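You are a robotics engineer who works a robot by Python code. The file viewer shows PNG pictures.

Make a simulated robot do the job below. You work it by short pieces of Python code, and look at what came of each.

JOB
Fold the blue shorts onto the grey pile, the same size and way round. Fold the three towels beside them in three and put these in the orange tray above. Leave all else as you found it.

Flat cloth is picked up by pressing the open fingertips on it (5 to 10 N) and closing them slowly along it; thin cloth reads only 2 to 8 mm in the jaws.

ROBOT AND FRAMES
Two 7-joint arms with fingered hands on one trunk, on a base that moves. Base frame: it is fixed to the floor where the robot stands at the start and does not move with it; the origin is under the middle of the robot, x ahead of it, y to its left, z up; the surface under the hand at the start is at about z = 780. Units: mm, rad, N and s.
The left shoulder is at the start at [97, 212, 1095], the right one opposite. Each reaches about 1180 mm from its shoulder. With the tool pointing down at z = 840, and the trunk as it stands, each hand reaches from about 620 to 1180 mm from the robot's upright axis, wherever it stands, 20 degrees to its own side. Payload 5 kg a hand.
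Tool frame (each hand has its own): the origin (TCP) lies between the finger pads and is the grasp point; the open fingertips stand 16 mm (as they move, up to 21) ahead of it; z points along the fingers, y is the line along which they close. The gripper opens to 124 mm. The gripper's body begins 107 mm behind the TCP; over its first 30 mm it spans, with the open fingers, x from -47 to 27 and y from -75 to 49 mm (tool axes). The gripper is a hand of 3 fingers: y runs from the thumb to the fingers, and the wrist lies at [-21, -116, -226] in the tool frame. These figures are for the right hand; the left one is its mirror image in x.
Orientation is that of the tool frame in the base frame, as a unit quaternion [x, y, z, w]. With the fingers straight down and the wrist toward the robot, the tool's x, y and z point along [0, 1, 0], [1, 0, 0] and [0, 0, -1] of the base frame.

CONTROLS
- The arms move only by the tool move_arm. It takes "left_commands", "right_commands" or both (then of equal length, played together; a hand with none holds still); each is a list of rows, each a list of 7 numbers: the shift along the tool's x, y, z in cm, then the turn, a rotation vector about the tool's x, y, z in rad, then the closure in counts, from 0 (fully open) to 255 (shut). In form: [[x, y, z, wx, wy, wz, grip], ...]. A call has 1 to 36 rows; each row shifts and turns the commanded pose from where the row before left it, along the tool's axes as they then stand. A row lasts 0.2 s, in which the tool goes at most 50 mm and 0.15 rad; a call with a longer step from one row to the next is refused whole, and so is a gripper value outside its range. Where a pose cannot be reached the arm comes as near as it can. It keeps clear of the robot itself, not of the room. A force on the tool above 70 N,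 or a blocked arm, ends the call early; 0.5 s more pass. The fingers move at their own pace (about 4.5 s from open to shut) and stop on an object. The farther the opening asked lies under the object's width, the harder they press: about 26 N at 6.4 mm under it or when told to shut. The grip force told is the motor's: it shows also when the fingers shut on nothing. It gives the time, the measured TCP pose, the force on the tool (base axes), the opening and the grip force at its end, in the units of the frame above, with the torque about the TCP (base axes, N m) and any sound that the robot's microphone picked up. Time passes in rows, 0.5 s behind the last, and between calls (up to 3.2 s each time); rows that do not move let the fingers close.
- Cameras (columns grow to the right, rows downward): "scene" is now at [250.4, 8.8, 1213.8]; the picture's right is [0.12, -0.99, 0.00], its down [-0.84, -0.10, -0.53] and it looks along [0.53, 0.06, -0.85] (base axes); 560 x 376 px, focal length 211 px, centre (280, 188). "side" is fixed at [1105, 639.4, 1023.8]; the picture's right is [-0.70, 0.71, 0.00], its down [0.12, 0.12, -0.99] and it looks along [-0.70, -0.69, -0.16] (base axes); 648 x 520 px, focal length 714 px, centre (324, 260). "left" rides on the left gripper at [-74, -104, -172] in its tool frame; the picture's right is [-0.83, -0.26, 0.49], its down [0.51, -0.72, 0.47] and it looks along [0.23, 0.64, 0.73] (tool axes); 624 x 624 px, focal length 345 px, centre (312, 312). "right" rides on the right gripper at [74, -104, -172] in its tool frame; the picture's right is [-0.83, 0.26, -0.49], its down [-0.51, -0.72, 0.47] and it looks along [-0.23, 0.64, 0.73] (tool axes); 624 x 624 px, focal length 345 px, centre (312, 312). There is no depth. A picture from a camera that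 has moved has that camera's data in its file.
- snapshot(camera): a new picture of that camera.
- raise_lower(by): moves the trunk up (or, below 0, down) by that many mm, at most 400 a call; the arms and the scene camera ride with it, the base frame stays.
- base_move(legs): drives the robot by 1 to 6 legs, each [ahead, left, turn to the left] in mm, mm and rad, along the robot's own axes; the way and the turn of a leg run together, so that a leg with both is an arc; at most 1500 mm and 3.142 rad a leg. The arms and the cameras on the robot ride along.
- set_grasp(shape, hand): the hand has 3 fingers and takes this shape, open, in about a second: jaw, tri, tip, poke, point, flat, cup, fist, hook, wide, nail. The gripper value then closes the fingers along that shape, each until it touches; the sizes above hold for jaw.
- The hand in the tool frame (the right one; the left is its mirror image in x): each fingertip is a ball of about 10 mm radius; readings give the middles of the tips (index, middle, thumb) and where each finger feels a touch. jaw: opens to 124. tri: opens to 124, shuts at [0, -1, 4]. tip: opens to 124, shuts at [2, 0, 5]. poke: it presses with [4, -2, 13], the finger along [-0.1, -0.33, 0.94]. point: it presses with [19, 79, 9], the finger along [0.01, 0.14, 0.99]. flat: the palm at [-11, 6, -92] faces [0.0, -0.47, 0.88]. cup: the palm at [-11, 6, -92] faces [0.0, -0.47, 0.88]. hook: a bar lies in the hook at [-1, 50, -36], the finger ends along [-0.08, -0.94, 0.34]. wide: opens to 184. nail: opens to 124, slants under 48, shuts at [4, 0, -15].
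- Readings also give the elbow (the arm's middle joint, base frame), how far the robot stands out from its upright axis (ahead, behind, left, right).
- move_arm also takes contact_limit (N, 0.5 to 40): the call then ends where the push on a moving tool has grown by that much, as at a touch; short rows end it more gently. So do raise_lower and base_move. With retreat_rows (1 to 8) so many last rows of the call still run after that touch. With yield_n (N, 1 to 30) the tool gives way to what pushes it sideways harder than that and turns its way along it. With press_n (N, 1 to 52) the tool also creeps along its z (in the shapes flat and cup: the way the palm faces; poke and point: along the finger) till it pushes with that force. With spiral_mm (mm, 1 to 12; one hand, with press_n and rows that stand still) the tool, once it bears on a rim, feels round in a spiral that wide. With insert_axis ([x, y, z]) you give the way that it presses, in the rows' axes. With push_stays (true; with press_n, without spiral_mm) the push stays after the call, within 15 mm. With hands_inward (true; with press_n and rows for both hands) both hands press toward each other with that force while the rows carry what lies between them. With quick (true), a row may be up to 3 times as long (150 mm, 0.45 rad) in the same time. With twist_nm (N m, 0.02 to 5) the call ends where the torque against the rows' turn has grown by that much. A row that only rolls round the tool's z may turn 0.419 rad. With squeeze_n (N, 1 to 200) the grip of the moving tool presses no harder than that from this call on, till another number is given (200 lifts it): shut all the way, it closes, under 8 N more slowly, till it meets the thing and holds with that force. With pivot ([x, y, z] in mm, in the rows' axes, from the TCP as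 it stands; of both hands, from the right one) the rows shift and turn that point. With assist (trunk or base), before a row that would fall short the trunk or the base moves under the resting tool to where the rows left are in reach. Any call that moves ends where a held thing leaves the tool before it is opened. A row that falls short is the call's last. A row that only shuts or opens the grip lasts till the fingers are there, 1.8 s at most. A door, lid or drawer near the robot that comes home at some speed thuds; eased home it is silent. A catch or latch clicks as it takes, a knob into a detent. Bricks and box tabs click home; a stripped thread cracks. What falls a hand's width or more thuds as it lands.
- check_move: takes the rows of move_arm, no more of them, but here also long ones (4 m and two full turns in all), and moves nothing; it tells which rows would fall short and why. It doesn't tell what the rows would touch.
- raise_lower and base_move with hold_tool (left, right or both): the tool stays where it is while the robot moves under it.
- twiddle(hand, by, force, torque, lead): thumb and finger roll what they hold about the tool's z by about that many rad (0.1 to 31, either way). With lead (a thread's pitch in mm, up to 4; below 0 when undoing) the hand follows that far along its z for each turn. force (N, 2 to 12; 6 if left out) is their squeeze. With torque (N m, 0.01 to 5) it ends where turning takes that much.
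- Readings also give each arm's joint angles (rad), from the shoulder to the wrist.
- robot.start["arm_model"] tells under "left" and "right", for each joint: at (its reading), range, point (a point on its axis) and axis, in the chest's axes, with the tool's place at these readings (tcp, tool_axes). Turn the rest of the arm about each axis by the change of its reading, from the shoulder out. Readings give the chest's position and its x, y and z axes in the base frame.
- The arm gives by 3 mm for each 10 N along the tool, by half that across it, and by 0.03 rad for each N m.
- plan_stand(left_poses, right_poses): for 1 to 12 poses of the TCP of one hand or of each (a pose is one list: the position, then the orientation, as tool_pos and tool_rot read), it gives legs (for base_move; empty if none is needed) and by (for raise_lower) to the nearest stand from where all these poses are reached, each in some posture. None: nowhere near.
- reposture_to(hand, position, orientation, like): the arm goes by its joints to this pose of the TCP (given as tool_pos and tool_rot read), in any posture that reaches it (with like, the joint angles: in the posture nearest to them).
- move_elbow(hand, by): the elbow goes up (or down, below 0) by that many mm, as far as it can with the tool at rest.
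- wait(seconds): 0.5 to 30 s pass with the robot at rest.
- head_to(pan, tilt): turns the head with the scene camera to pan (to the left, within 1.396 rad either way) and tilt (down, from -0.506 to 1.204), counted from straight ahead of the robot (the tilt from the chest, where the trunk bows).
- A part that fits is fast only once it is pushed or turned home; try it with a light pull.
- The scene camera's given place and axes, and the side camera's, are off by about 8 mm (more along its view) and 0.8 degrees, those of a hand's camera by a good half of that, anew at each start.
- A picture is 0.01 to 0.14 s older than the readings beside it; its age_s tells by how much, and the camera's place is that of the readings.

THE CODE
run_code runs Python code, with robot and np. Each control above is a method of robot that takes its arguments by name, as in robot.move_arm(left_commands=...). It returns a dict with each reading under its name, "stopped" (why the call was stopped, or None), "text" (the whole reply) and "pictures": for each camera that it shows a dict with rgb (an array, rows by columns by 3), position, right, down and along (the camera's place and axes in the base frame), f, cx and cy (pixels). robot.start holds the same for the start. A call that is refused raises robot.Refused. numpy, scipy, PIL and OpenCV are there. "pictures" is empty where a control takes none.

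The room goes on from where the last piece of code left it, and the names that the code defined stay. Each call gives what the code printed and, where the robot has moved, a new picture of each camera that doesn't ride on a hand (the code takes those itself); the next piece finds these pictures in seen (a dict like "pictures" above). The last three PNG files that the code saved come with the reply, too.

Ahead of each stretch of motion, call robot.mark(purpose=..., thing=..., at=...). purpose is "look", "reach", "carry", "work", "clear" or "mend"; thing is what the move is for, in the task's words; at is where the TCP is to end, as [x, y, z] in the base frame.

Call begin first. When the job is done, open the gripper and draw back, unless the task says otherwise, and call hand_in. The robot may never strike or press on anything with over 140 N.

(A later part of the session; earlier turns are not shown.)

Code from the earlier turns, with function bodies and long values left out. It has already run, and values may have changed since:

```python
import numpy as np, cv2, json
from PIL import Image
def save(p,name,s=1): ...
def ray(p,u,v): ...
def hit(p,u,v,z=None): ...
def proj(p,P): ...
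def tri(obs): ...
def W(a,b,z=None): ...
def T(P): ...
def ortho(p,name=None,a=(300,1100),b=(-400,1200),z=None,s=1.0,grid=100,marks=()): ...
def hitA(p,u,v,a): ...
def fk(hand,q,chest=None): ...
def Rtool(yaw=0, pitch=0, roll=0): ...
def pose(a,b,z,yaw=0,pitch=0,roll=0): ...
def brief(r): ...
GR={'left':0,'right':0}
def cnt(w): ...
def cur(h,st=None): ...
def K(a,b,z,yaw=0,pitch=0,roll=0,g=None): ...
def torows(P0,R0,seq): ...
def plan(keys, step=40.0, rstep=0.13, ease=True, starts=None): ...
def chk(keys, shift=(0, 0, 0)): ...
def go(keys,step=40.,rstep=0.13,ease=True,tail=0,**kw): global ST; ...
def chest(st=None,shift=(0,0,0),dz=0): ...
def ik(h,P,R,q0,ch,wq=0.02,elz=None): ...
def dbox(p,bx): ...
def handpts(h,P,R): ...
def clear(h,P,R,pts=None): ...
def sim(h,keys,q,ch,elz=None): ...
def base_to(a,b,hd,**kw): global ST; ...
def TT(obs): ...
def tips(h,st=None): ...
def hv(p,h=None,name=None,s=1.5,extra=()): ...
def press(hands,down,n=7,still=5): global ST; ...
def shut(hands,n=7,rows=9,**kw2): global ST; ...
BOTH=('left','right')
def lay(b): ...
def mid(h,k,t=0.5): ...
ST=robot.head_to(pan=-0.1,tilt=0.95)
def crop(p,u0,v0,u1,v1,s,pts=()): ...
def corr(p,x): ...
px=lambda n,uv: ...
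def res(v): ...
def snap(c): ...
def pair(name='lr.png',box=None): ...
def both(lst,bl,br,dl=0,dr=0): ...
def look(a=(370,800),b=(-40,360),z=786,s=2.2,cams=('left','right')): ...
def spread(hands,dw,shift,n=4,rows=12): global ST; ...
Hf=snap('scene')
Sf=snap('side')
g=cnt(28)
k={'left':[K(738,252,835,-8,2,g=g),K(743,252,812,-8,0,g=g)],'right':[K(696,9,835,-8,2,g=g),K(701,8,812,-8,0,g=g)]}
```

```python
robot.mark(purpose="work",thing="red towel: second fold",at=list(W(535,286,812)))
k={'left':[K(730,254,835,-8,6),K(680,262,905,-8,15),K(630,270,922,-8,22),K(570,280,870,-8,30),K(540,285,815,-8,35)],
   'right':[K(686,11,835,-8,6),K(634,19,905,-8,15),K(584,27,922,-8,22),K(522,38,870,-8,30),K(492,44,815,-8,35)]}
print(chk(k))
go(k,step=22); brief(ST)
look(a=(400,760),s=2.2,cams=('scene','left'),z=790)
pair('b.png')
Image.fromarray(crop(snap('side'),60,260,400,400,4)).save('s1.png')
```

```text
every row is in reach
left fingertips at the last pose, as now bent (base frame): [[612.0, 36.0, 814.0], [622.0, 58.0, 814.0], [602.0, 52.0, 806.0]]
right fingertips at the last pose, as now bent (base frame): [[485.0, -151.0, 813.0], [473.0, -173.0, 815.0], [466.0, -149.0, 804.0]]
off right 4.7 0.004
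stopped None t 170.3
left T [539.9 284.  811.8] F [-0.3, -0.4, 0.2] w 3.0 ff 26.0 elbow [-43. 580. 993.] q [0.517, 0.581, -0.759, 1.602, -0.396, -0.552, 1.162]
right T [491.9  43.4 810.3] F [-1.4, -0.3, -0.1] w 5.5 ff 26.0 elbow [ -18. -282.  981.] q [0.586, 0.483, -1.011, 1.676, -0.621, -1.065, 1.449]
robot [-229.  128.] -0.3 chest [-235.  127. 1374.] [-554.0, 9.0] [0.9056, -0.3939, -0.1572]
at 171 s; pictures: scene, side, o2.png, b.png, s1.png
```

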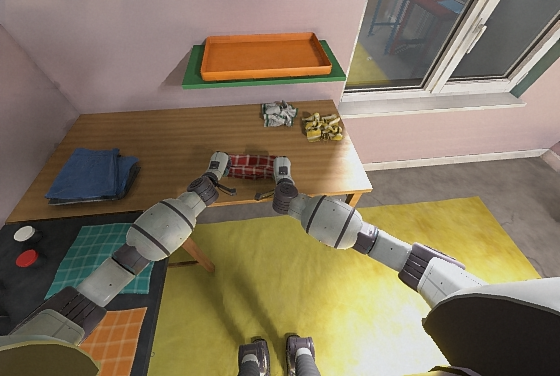

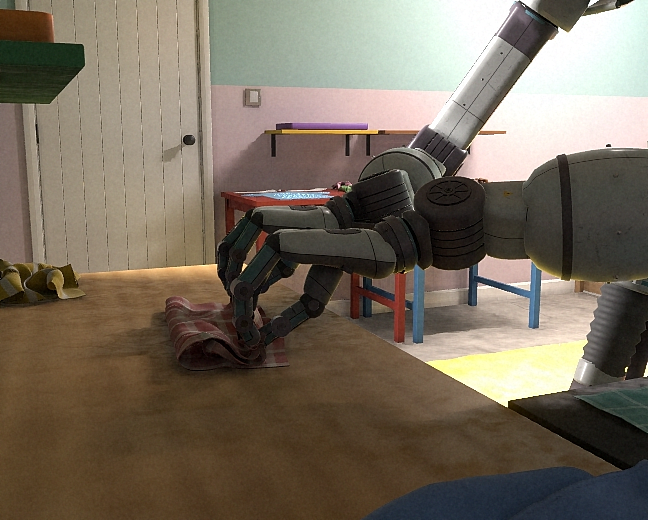

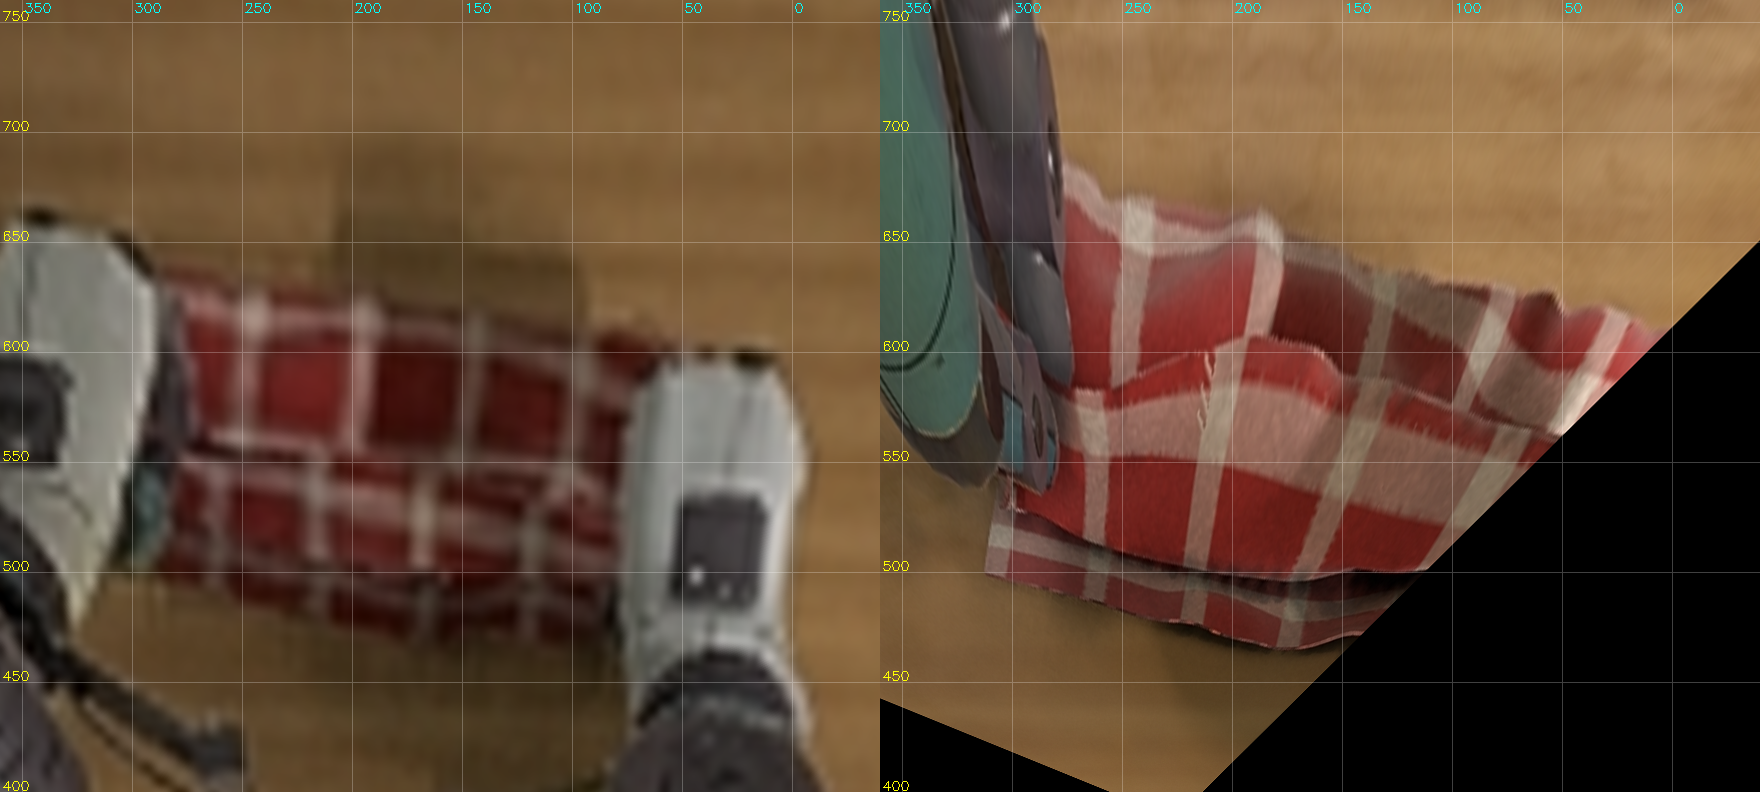

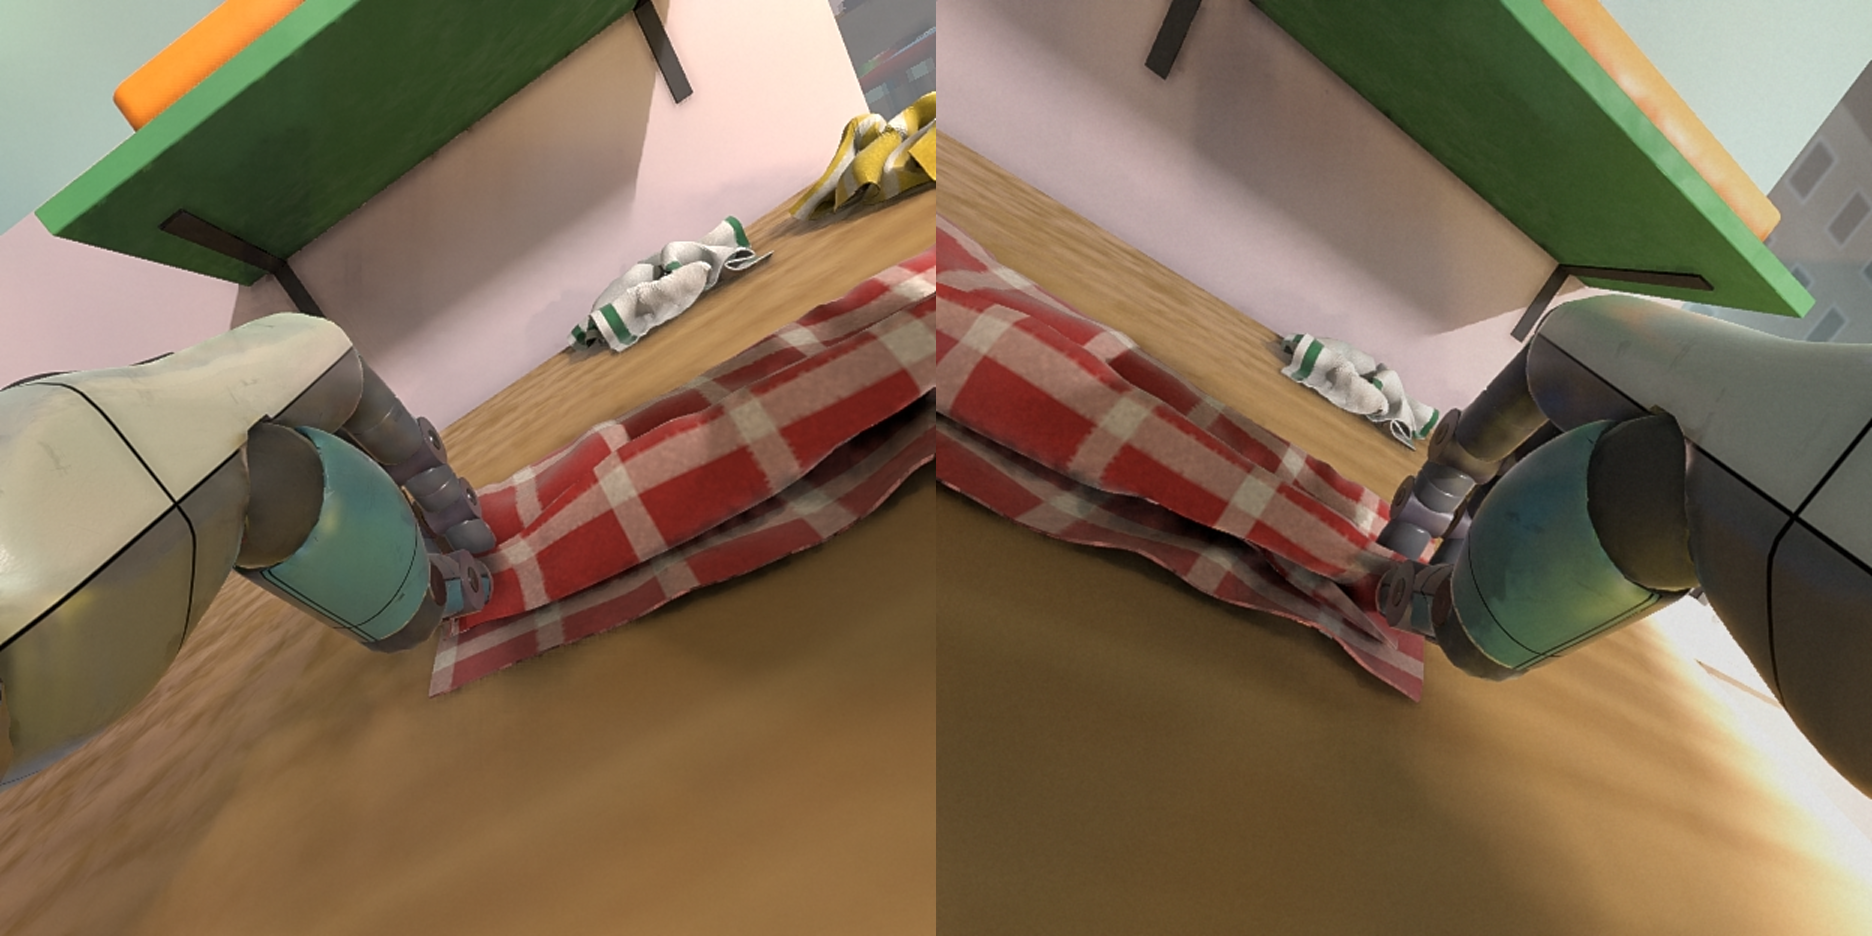

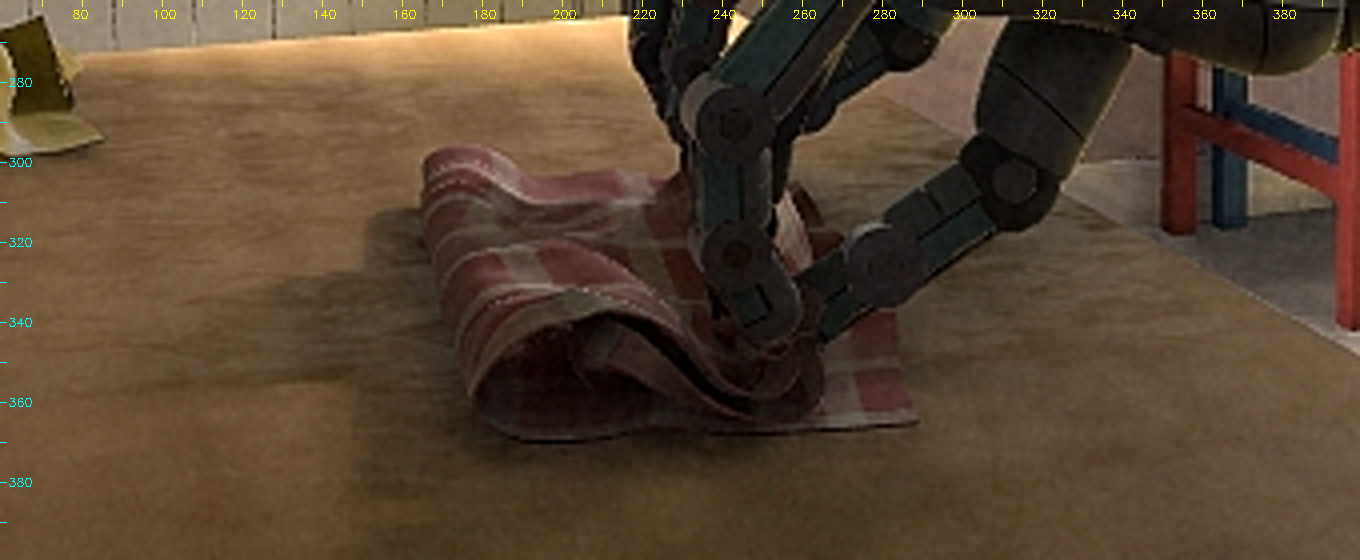

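```python
go({'left':[K(529,286,812,-8,42)],'right':[K(481,45,812,-8,42)]},step=10,ease=False)
robot.mark(purpose="clear",thing="red towel",at=list(W(520,287,860)))
g=cnt(30)
go({'left':[K(525,287,817,-8,42,g=cnt(18)),K(520,287,828,-8,42,g=g)],'right':[K(477,45,817,-8,42,g=cnt(18)),K(472,46,828,-8,42,g=g)]},step=5,ease=False,tail=1)
robot.mark(purpose="work",thing="red towel: press the second fold flat",at=list(W(606,232,800)))
g=cnt(76)
k={'left':[K(520,290,870,-20,35),K(590,250,880,-98,0,g=g)],'right':[K(472,42,870,5,35),K(560,65,880,82,0,g=g)]}
print(chk(k)); go(k,step=30); brief(ST)
look(a=(400,720),s=2.2,cams=('left','right'),z=795)
ortho(snap('scene'),'o1.png',a=(400,820),b=(-100,360),s=2,z=795,grid=50)
Image.fromarray(crop(snap('side'),60,260,400,400,4)).save('s1.png')
```

```text
every row is in reach
left fingertips at the last pose, as now bent (base frame): [[622.0, -20.0, 875.0], [641.0, -32.0, 875.0], [655.0, 19.0, 876.0]]
right fingertips at the last pose, as now bent (base frame): [[546.0, -136.0, 874.0], [567.0, -147.0, 874.0], [528.0, -182.0, 875.0]]
stopped None t 178.7
left T [591.8 249.5 880.1] F [0.2, -0.5, -0.3] w 74.0 ff 0.1 elbow [ 252.  442. 1326.] q [1.689, 0.272, -2.424, 0.744, -0.119, 1.042, 1.295]
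right T [560.3  65.2 878.8] F [-0.1, -0.2, 0.1] w 75.1 ff 0.1 elbow [ 209. -273. 1251.] q [1.464, 0.471, -1.702, 1.082, 2.08, -0.848, -1.108]
robot [-229.  128.] -0.3 chest [-235.  127. 1374.] [-554.0, 9.0] [0.9055, -0.3938, -0.1578]
at 179 s; pictures: scene, side, o2.png, o1.png, s1.png
```

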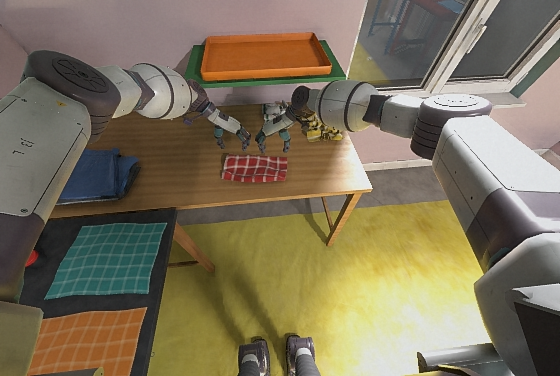

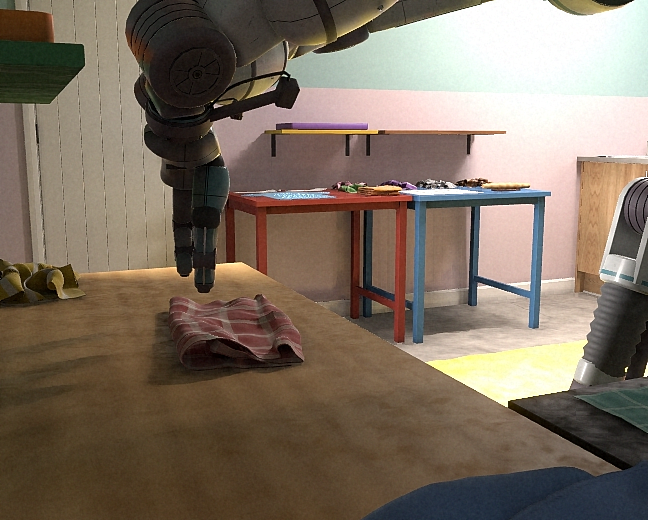

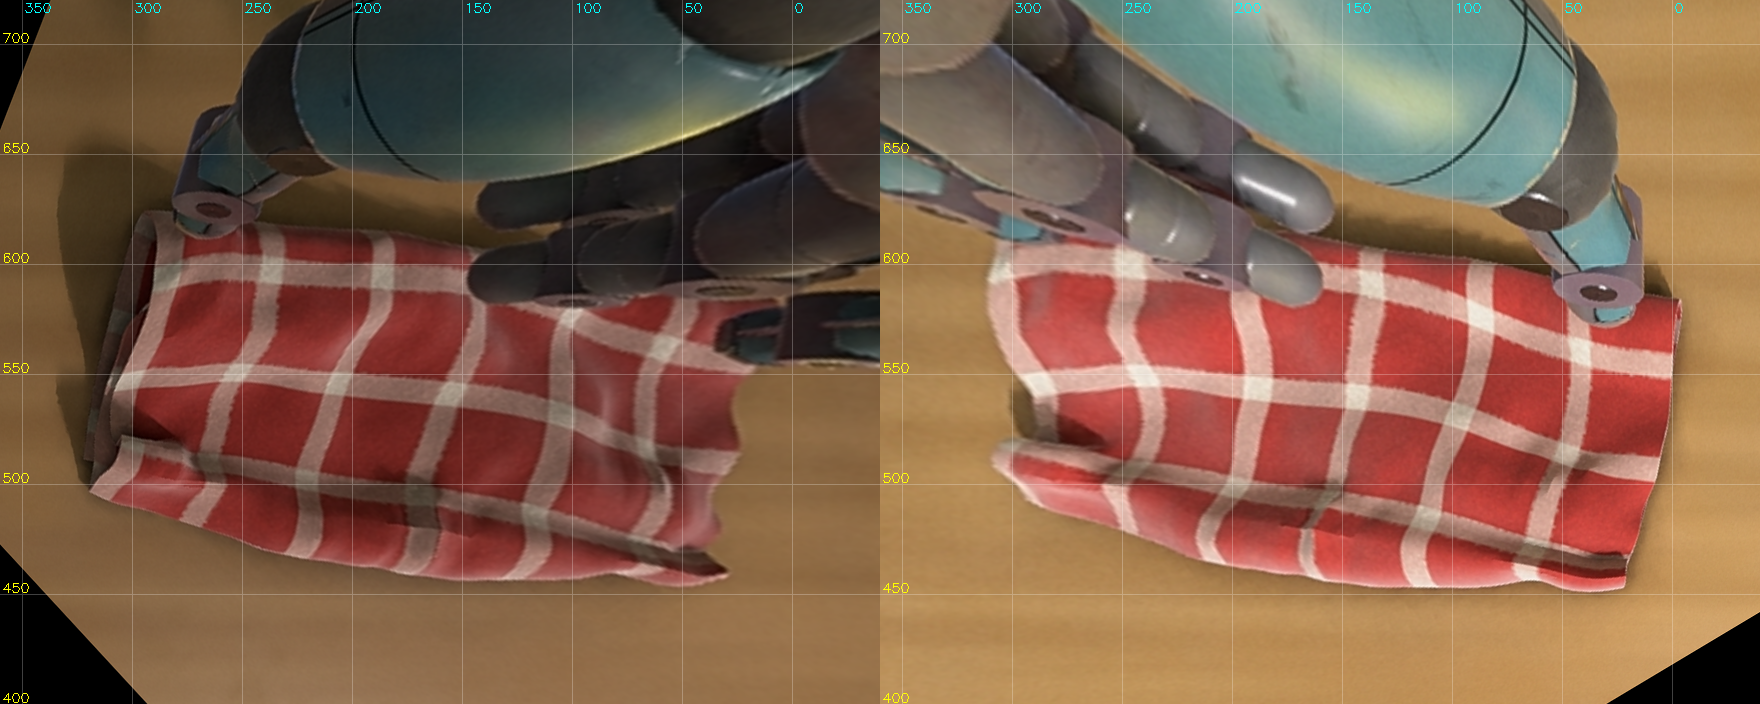

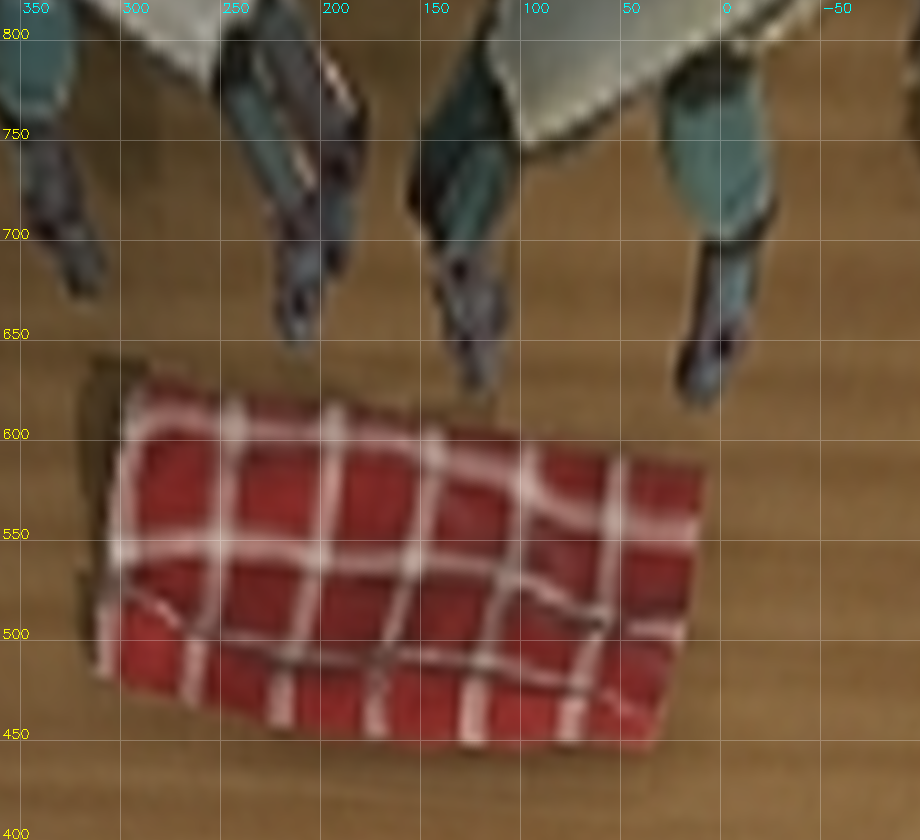

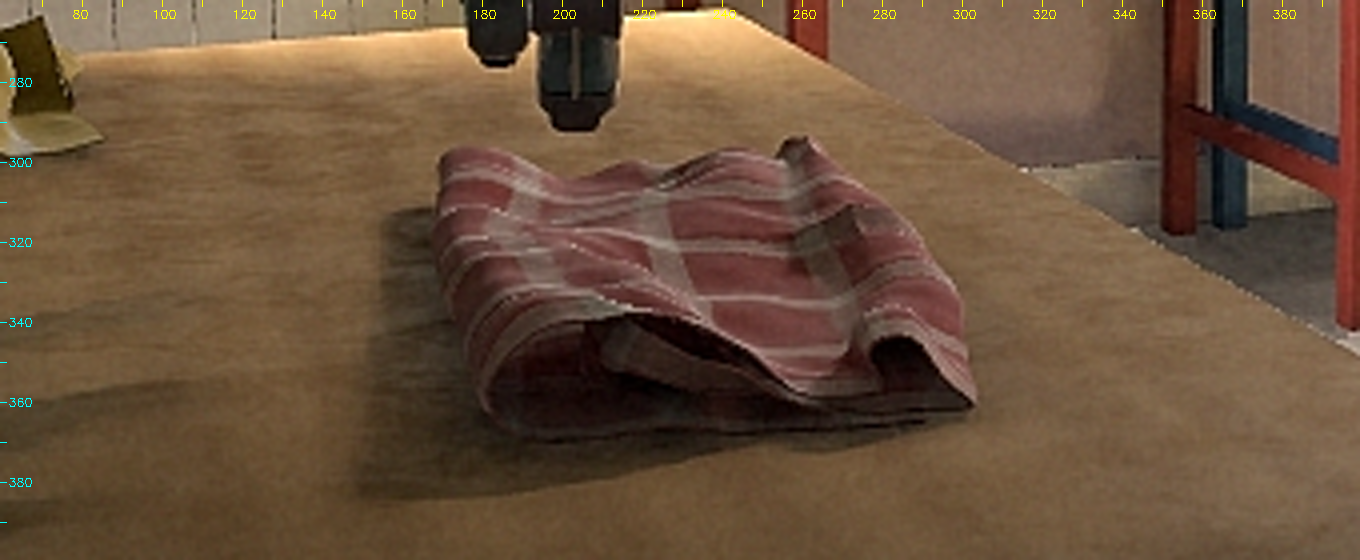

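```python
go({'left':[K(594,239,825,-98,0),K(594,239,808,-98,0)],'right':[K(570,63,825,82,0),K(570,63,808,82,0)]},step=18)
press(BOTH,6,n=8,still=5); brief(ST)
Image.fromarray(crop(snap('side'),60,260,400,400,4)).save('s0.png')
robot.mark(purpose="reach",thing="red towel, its right end",at=list(W(523,40,798)))
g=cnt(44)
k={'left':[K(592,245,850,-98,0),K(560,420,940,-70,5)],'right':[K(568,62,845,82,0),K(524,42,850,82,0,g=g)]}
print(chk(k)); go(k,step=30); brief(ST)
look(a=(400,720),s=2.2,cams=('scene','right'),z=792)
Image.fromarray(crop(snap('side'),60,260,400,400,4)).save('s1.png')
```

```text
stopped None t 183.3
left T [592.5 239.5 796. ] F [0.5, -0.3, 9.2] w 74.7 ff 0.0 elbow [ 236.  396. 1218.] q [1.438, 0.188, -2.135, 0.414, -0.377, 1.145, 1.293]
right T [569.6  63.3 794.5] F [0.0, -1.3, 10.7] w 75.5 ff 0.1 elbow [ 207. -225. 1195.] q [1.339, 0.365, -1.651, 0.848, 2.107, -0.866, -1.283]
robot [-229.  128.] -0.3 chest [-237.  127. 1375.] [-554.0, 9.0] [0.9062, -0.3941, -0.1535]
every row is in reach
left fingertips at the last pose, as now bent (base frame): [[670.0, 118.0, 936.0], [695.0, 115.0, 936.0], [685.0, 213.0, 930.0]]
right fingertips at the last pose, as now bent (base frame): [[516.0, -124.0, 842.0], [536.0, -136.0, 842.0], [473.0, -210.0, 845.0]]
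stopped None t 186.8
left T [561.7 419.4 936.9] F [0.4, -0.3, -0.7] w 73.6 ff 0.1 elbow [ 160.  640. 1368.] q [1.777, 0.745, -2.218, 1.152, -0.368, 0.75, 1.646]
right T [524.2  41.3 846.9] F [0.0, -0.3, -0.4] w 42.2 ff 0.0 elbow [ 189. -305. 1236.] q [1.417, 0.546, -1.7, 1.183, 2.033, -0.805, -1.093]
robot [-229.  128.] -0.3 chest [-235.  127. 1374.] [-554.0, 9.0] [0.9057, -0.3939, -0.1568]
at 187 s; pictures: scene, side, s0.png, o2.png, s1.png
```

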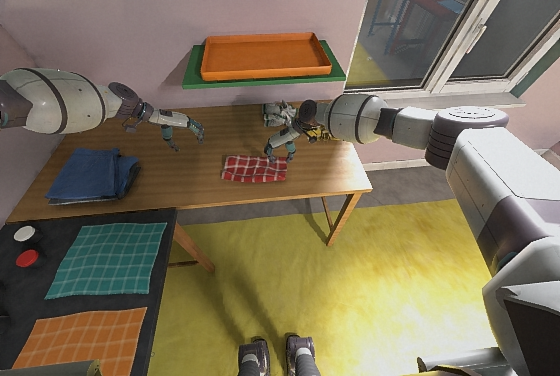

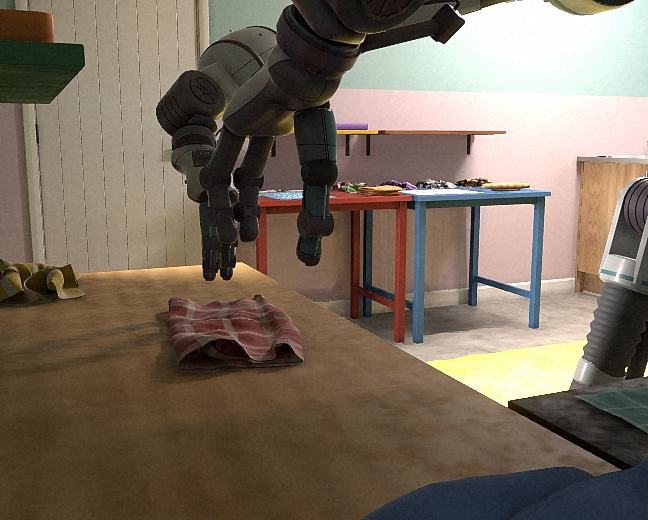

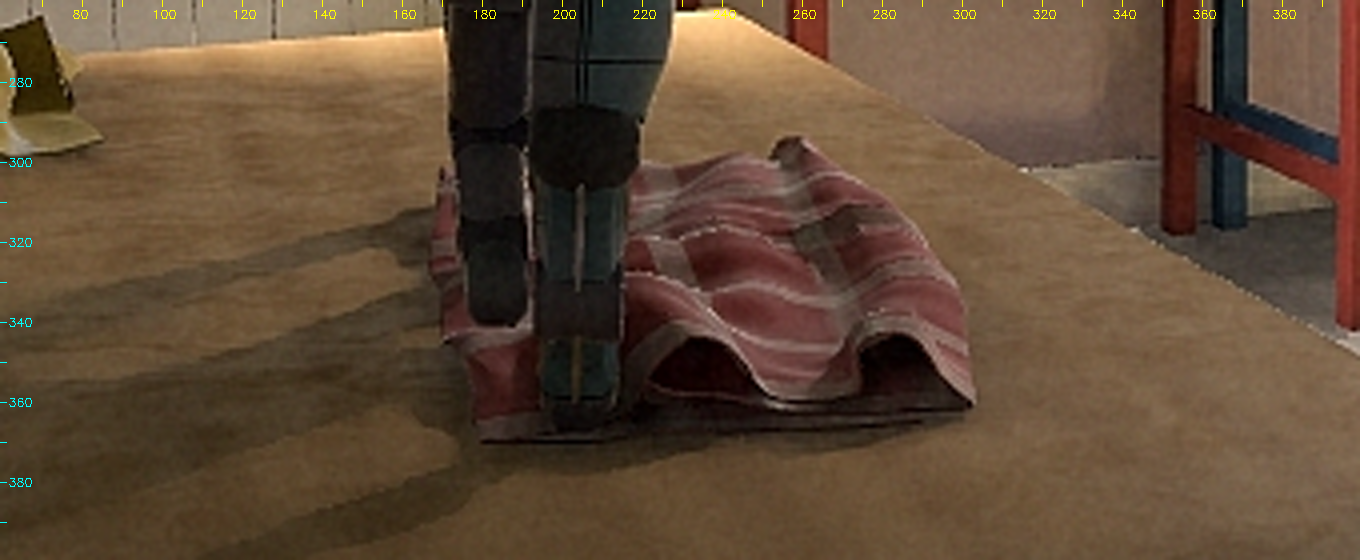

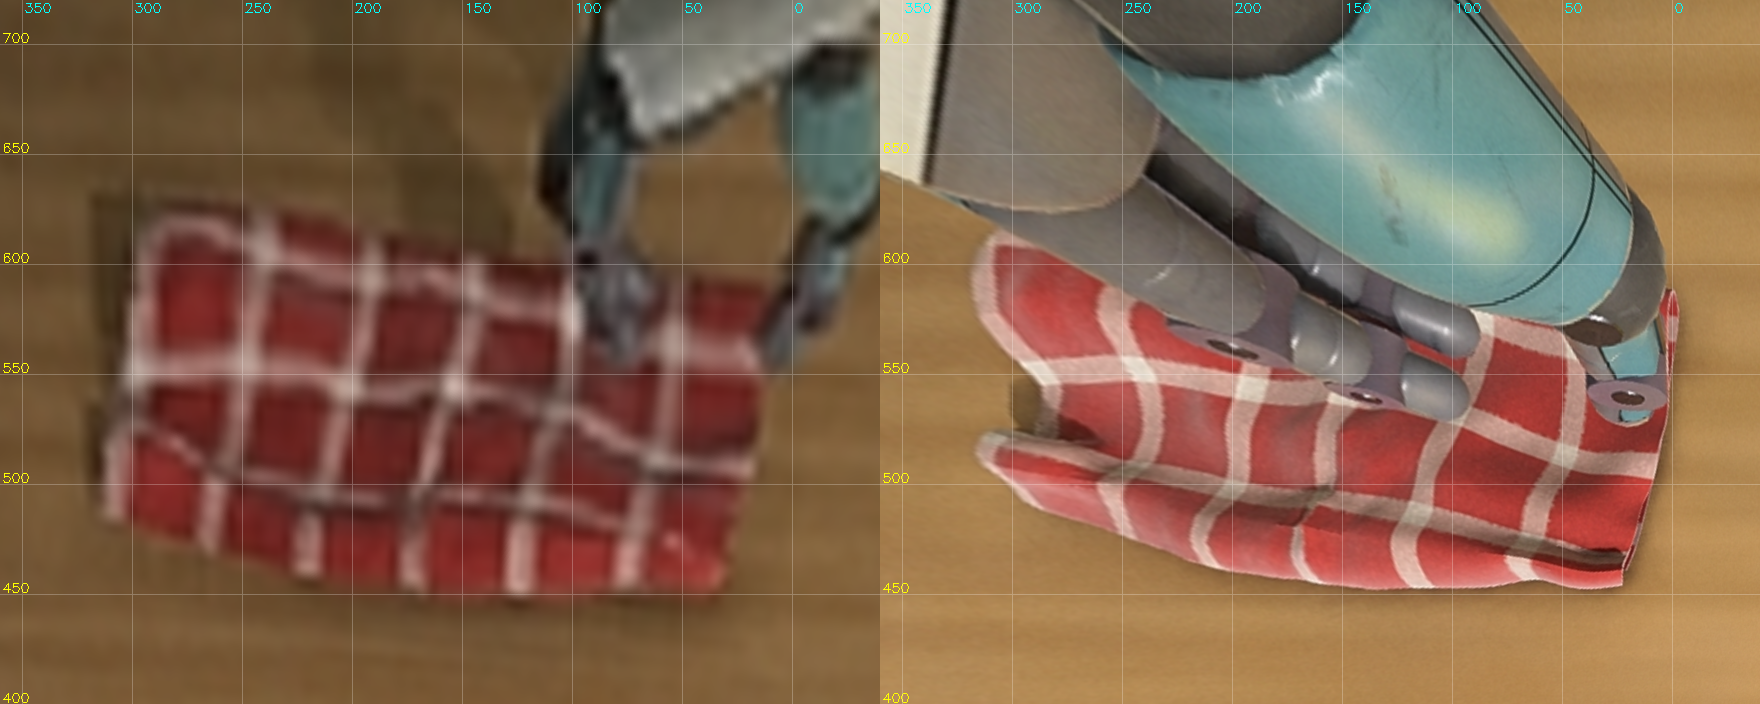

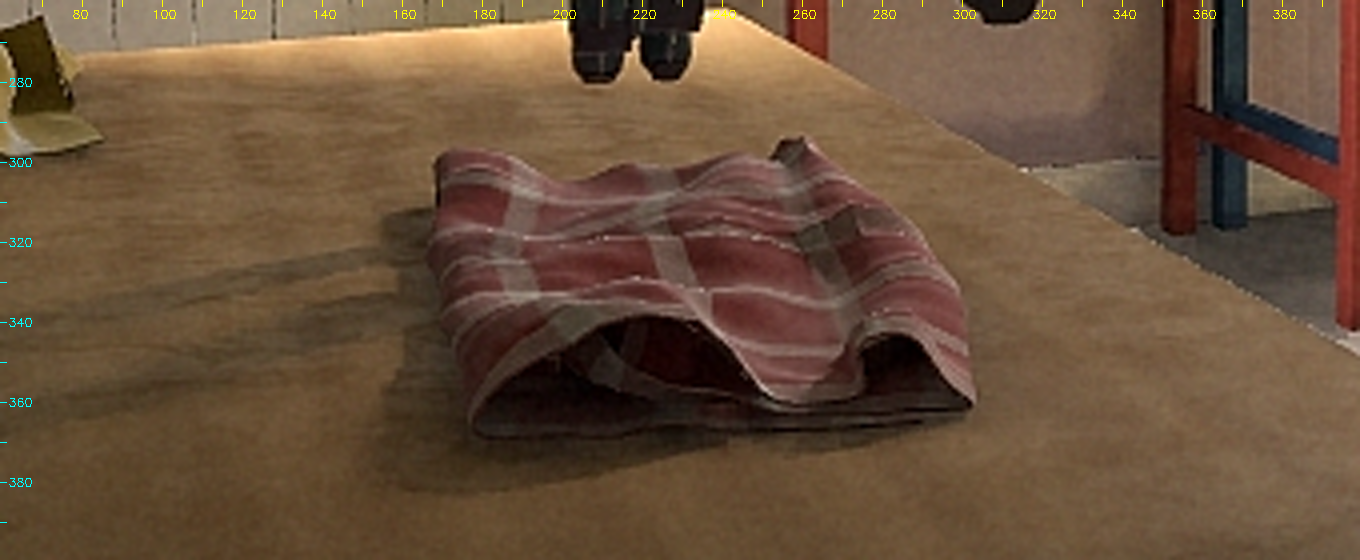

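```python
robot.mark(purpose="reach",thing="red towel, its right end",at=list(W(520,49,797)))
go({'right':[K(519,49,816,82,0,g=cnt(48))]},step=18)
press(['right'],14,n=9,still=4); brief(ST)
i1=hv(snap('right'))
shut(['right'],n=9,rows=10); brief(ST)
i2=hv(snap('right'))
Image.fromarray(np.hstack([i1,i2])).save('r.png')
robot.mark(purpose="carry",thing="red towel to the orange tray",at=list(W(828,-89,1122)))
go({'right':[K(518,60,860,82,0),K(512,110,960,75,5)]},step=22); brief(ST)
save(snap('side'),'s1.png',2); hv(snap('left'),None,'l.png');
```

```text
stopped None t 189.3
left T [560.2 419.4 935.8] F [-0.2, -0.1, -0.5] w 73.6 ff 0.0 elbow [ 160.  640. 1367.] q [1.777, 0.745, -2.218, 1.152, -0.368, 0.752, 1.646]
right T [519.3  49.6 794.8] F [-1.0, -1.8, 10.6] w 47.7 ff 0.0 elbow [ 185. -287. 1203.] q [1.344, 0.504, -1.686, 1.112, 2.039, -0.766, -1.159]
robot [-229.  128.] -0.3 chest [-236.  127. 1374.] [-554.0, 9.0] [0.9056, -0.3939, -0.1571]
stopped None t 194.5
left T [560.3 419.8 937. ] F [-0.2, 0.0, -0.6] w 73.6 ff 0.0 elbow [ 160.  640. 1367.] q [1.778, 0.745, -2.218, 1.154, -0.368, 0.75, 1.648]
right T [519.6  50.3 793.9] F [-0.7, 0.9, 9.8] w 7.8 ff 26.2 elbow [ 185. -287. 1201.] q [1.34, 0.504, -1.679, 1.11, 2.032, -0.768, -1.157]
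robot [-229.  128.] -0.3 chest [-236.  127. 1374.] [-554.0, 9.0] [0.9056, -0.3939, -0.1572]
off right 4.8 0.01
stopped None t 197.1
left T [561.5 419.8 936.8] F [0.0, 0.2, -0.3] w 73.6 ff 0.0 elbow [ 159.  641. 1368.] q [1.78, 0.747, -2.218, 1.154, -0.368, 0.75, 1.648]
right T [511.4 109.5 955.3] F [0.0, -0.5, -0.7] w 7.8 ff 26.1 elbow [ 193. -323. 1290.] q [1.546, 0.588, -1.714, 1.422, 1.936, -0.693, -0.74]
robot [-229.  128.] -0.3 chest [-234.  127. 1374.] [-554.0, 9.0] [0.9054, -0.3938, -0.1588]
at 197 s; pictures: scene, side, r.png, s1.png, l.png
```

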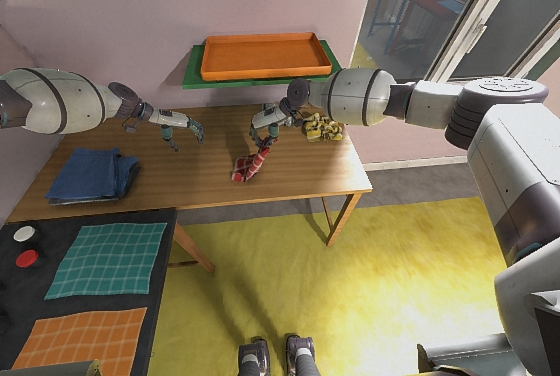

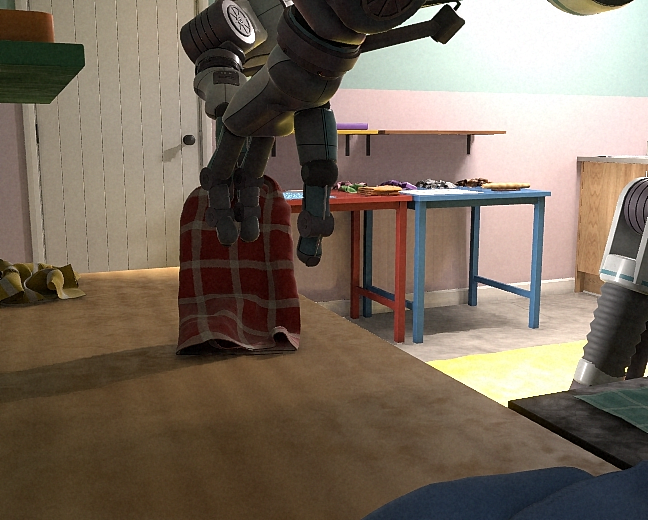

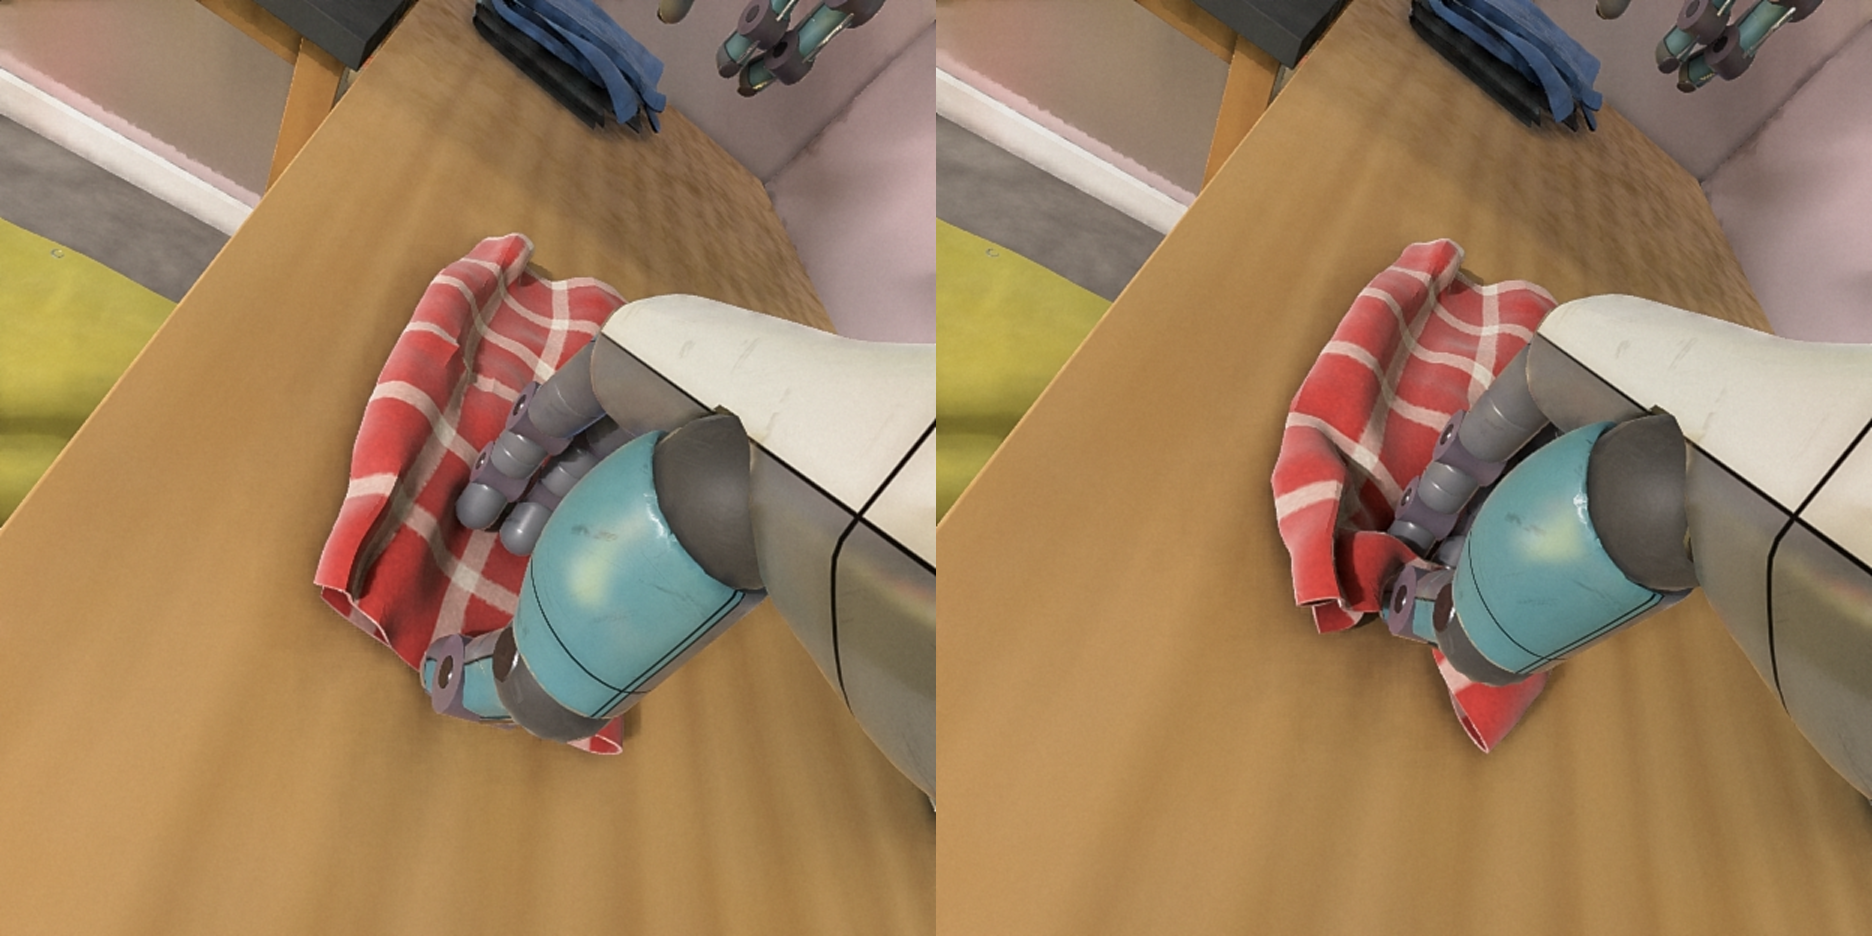

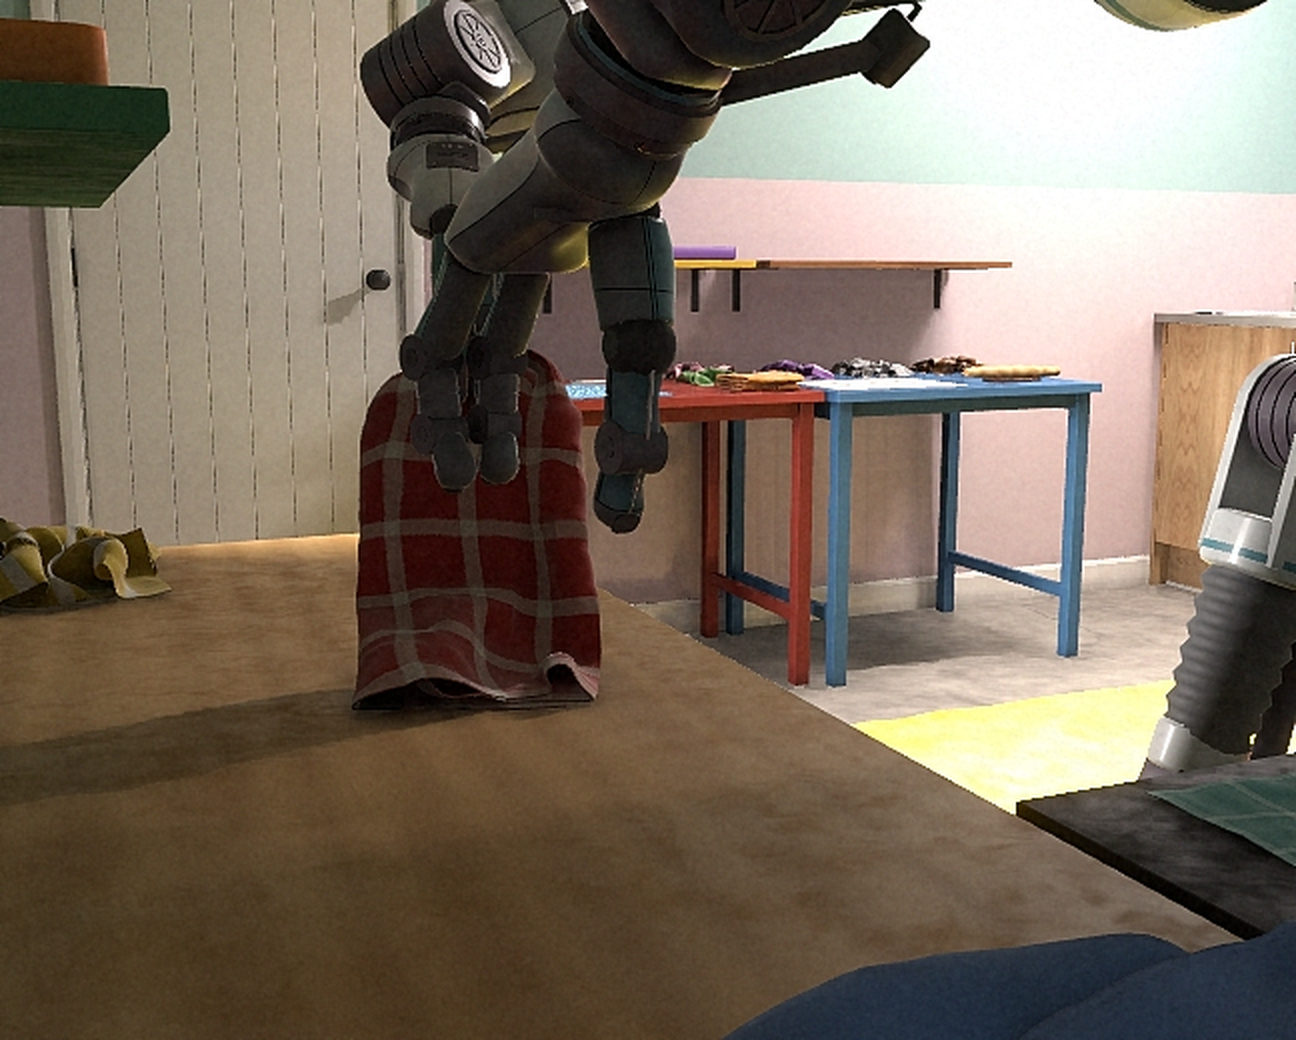

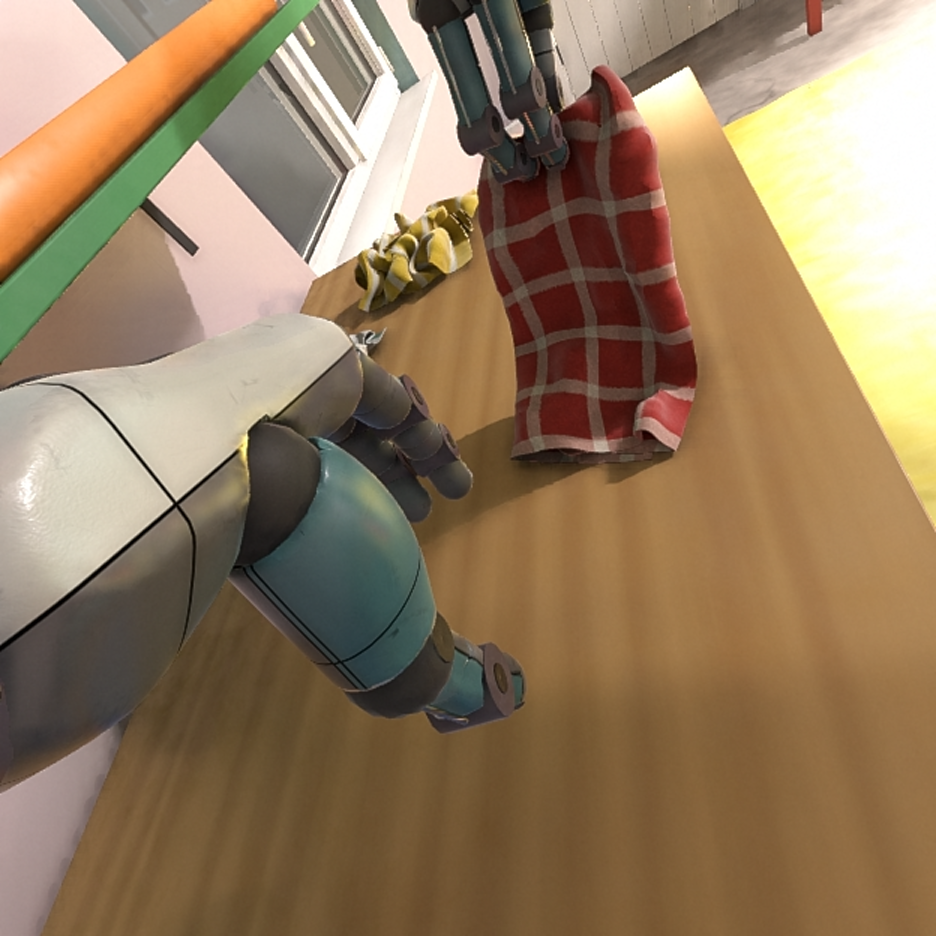

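```python
brief(ST)
print(GR)
```

```text
stopped None t 197.1
left T [561.5 419.8 936.8] F [0.0, 0.2, -0.3] w 73.6 ff 0.0 elbow [ 159.  641. 1368.] q [1.78, 0.747, -2.218, 1.154, -0.368, 0.75, 1.648]
right T [511.4 109.5 955.3] F [0.0, -0.5, -0.7] w 7.8 ff 26.1 elbow [ 193. -323. 1290.] q [1.546, 0.588, -1.714, 1.422, 1.936, -0.693, -0.74]
robot [-229.  128.] -0.3 chest [-234.  127. 1374.] [-554.0, 9.0] [0.9054, -0.3938, -0.1588]
{'left': 99.0, 'right': 255.0}
at 197 s; pictures: none, as the robot has not moved
```

```python
ps=snap('scene'); pd=snap('side'); save(ps,'s.png',2); save(pd,'d.png',1.6); pair('lr.png')
```

```text
at 197 s; pictures: s.png, d.png, lr.png
```

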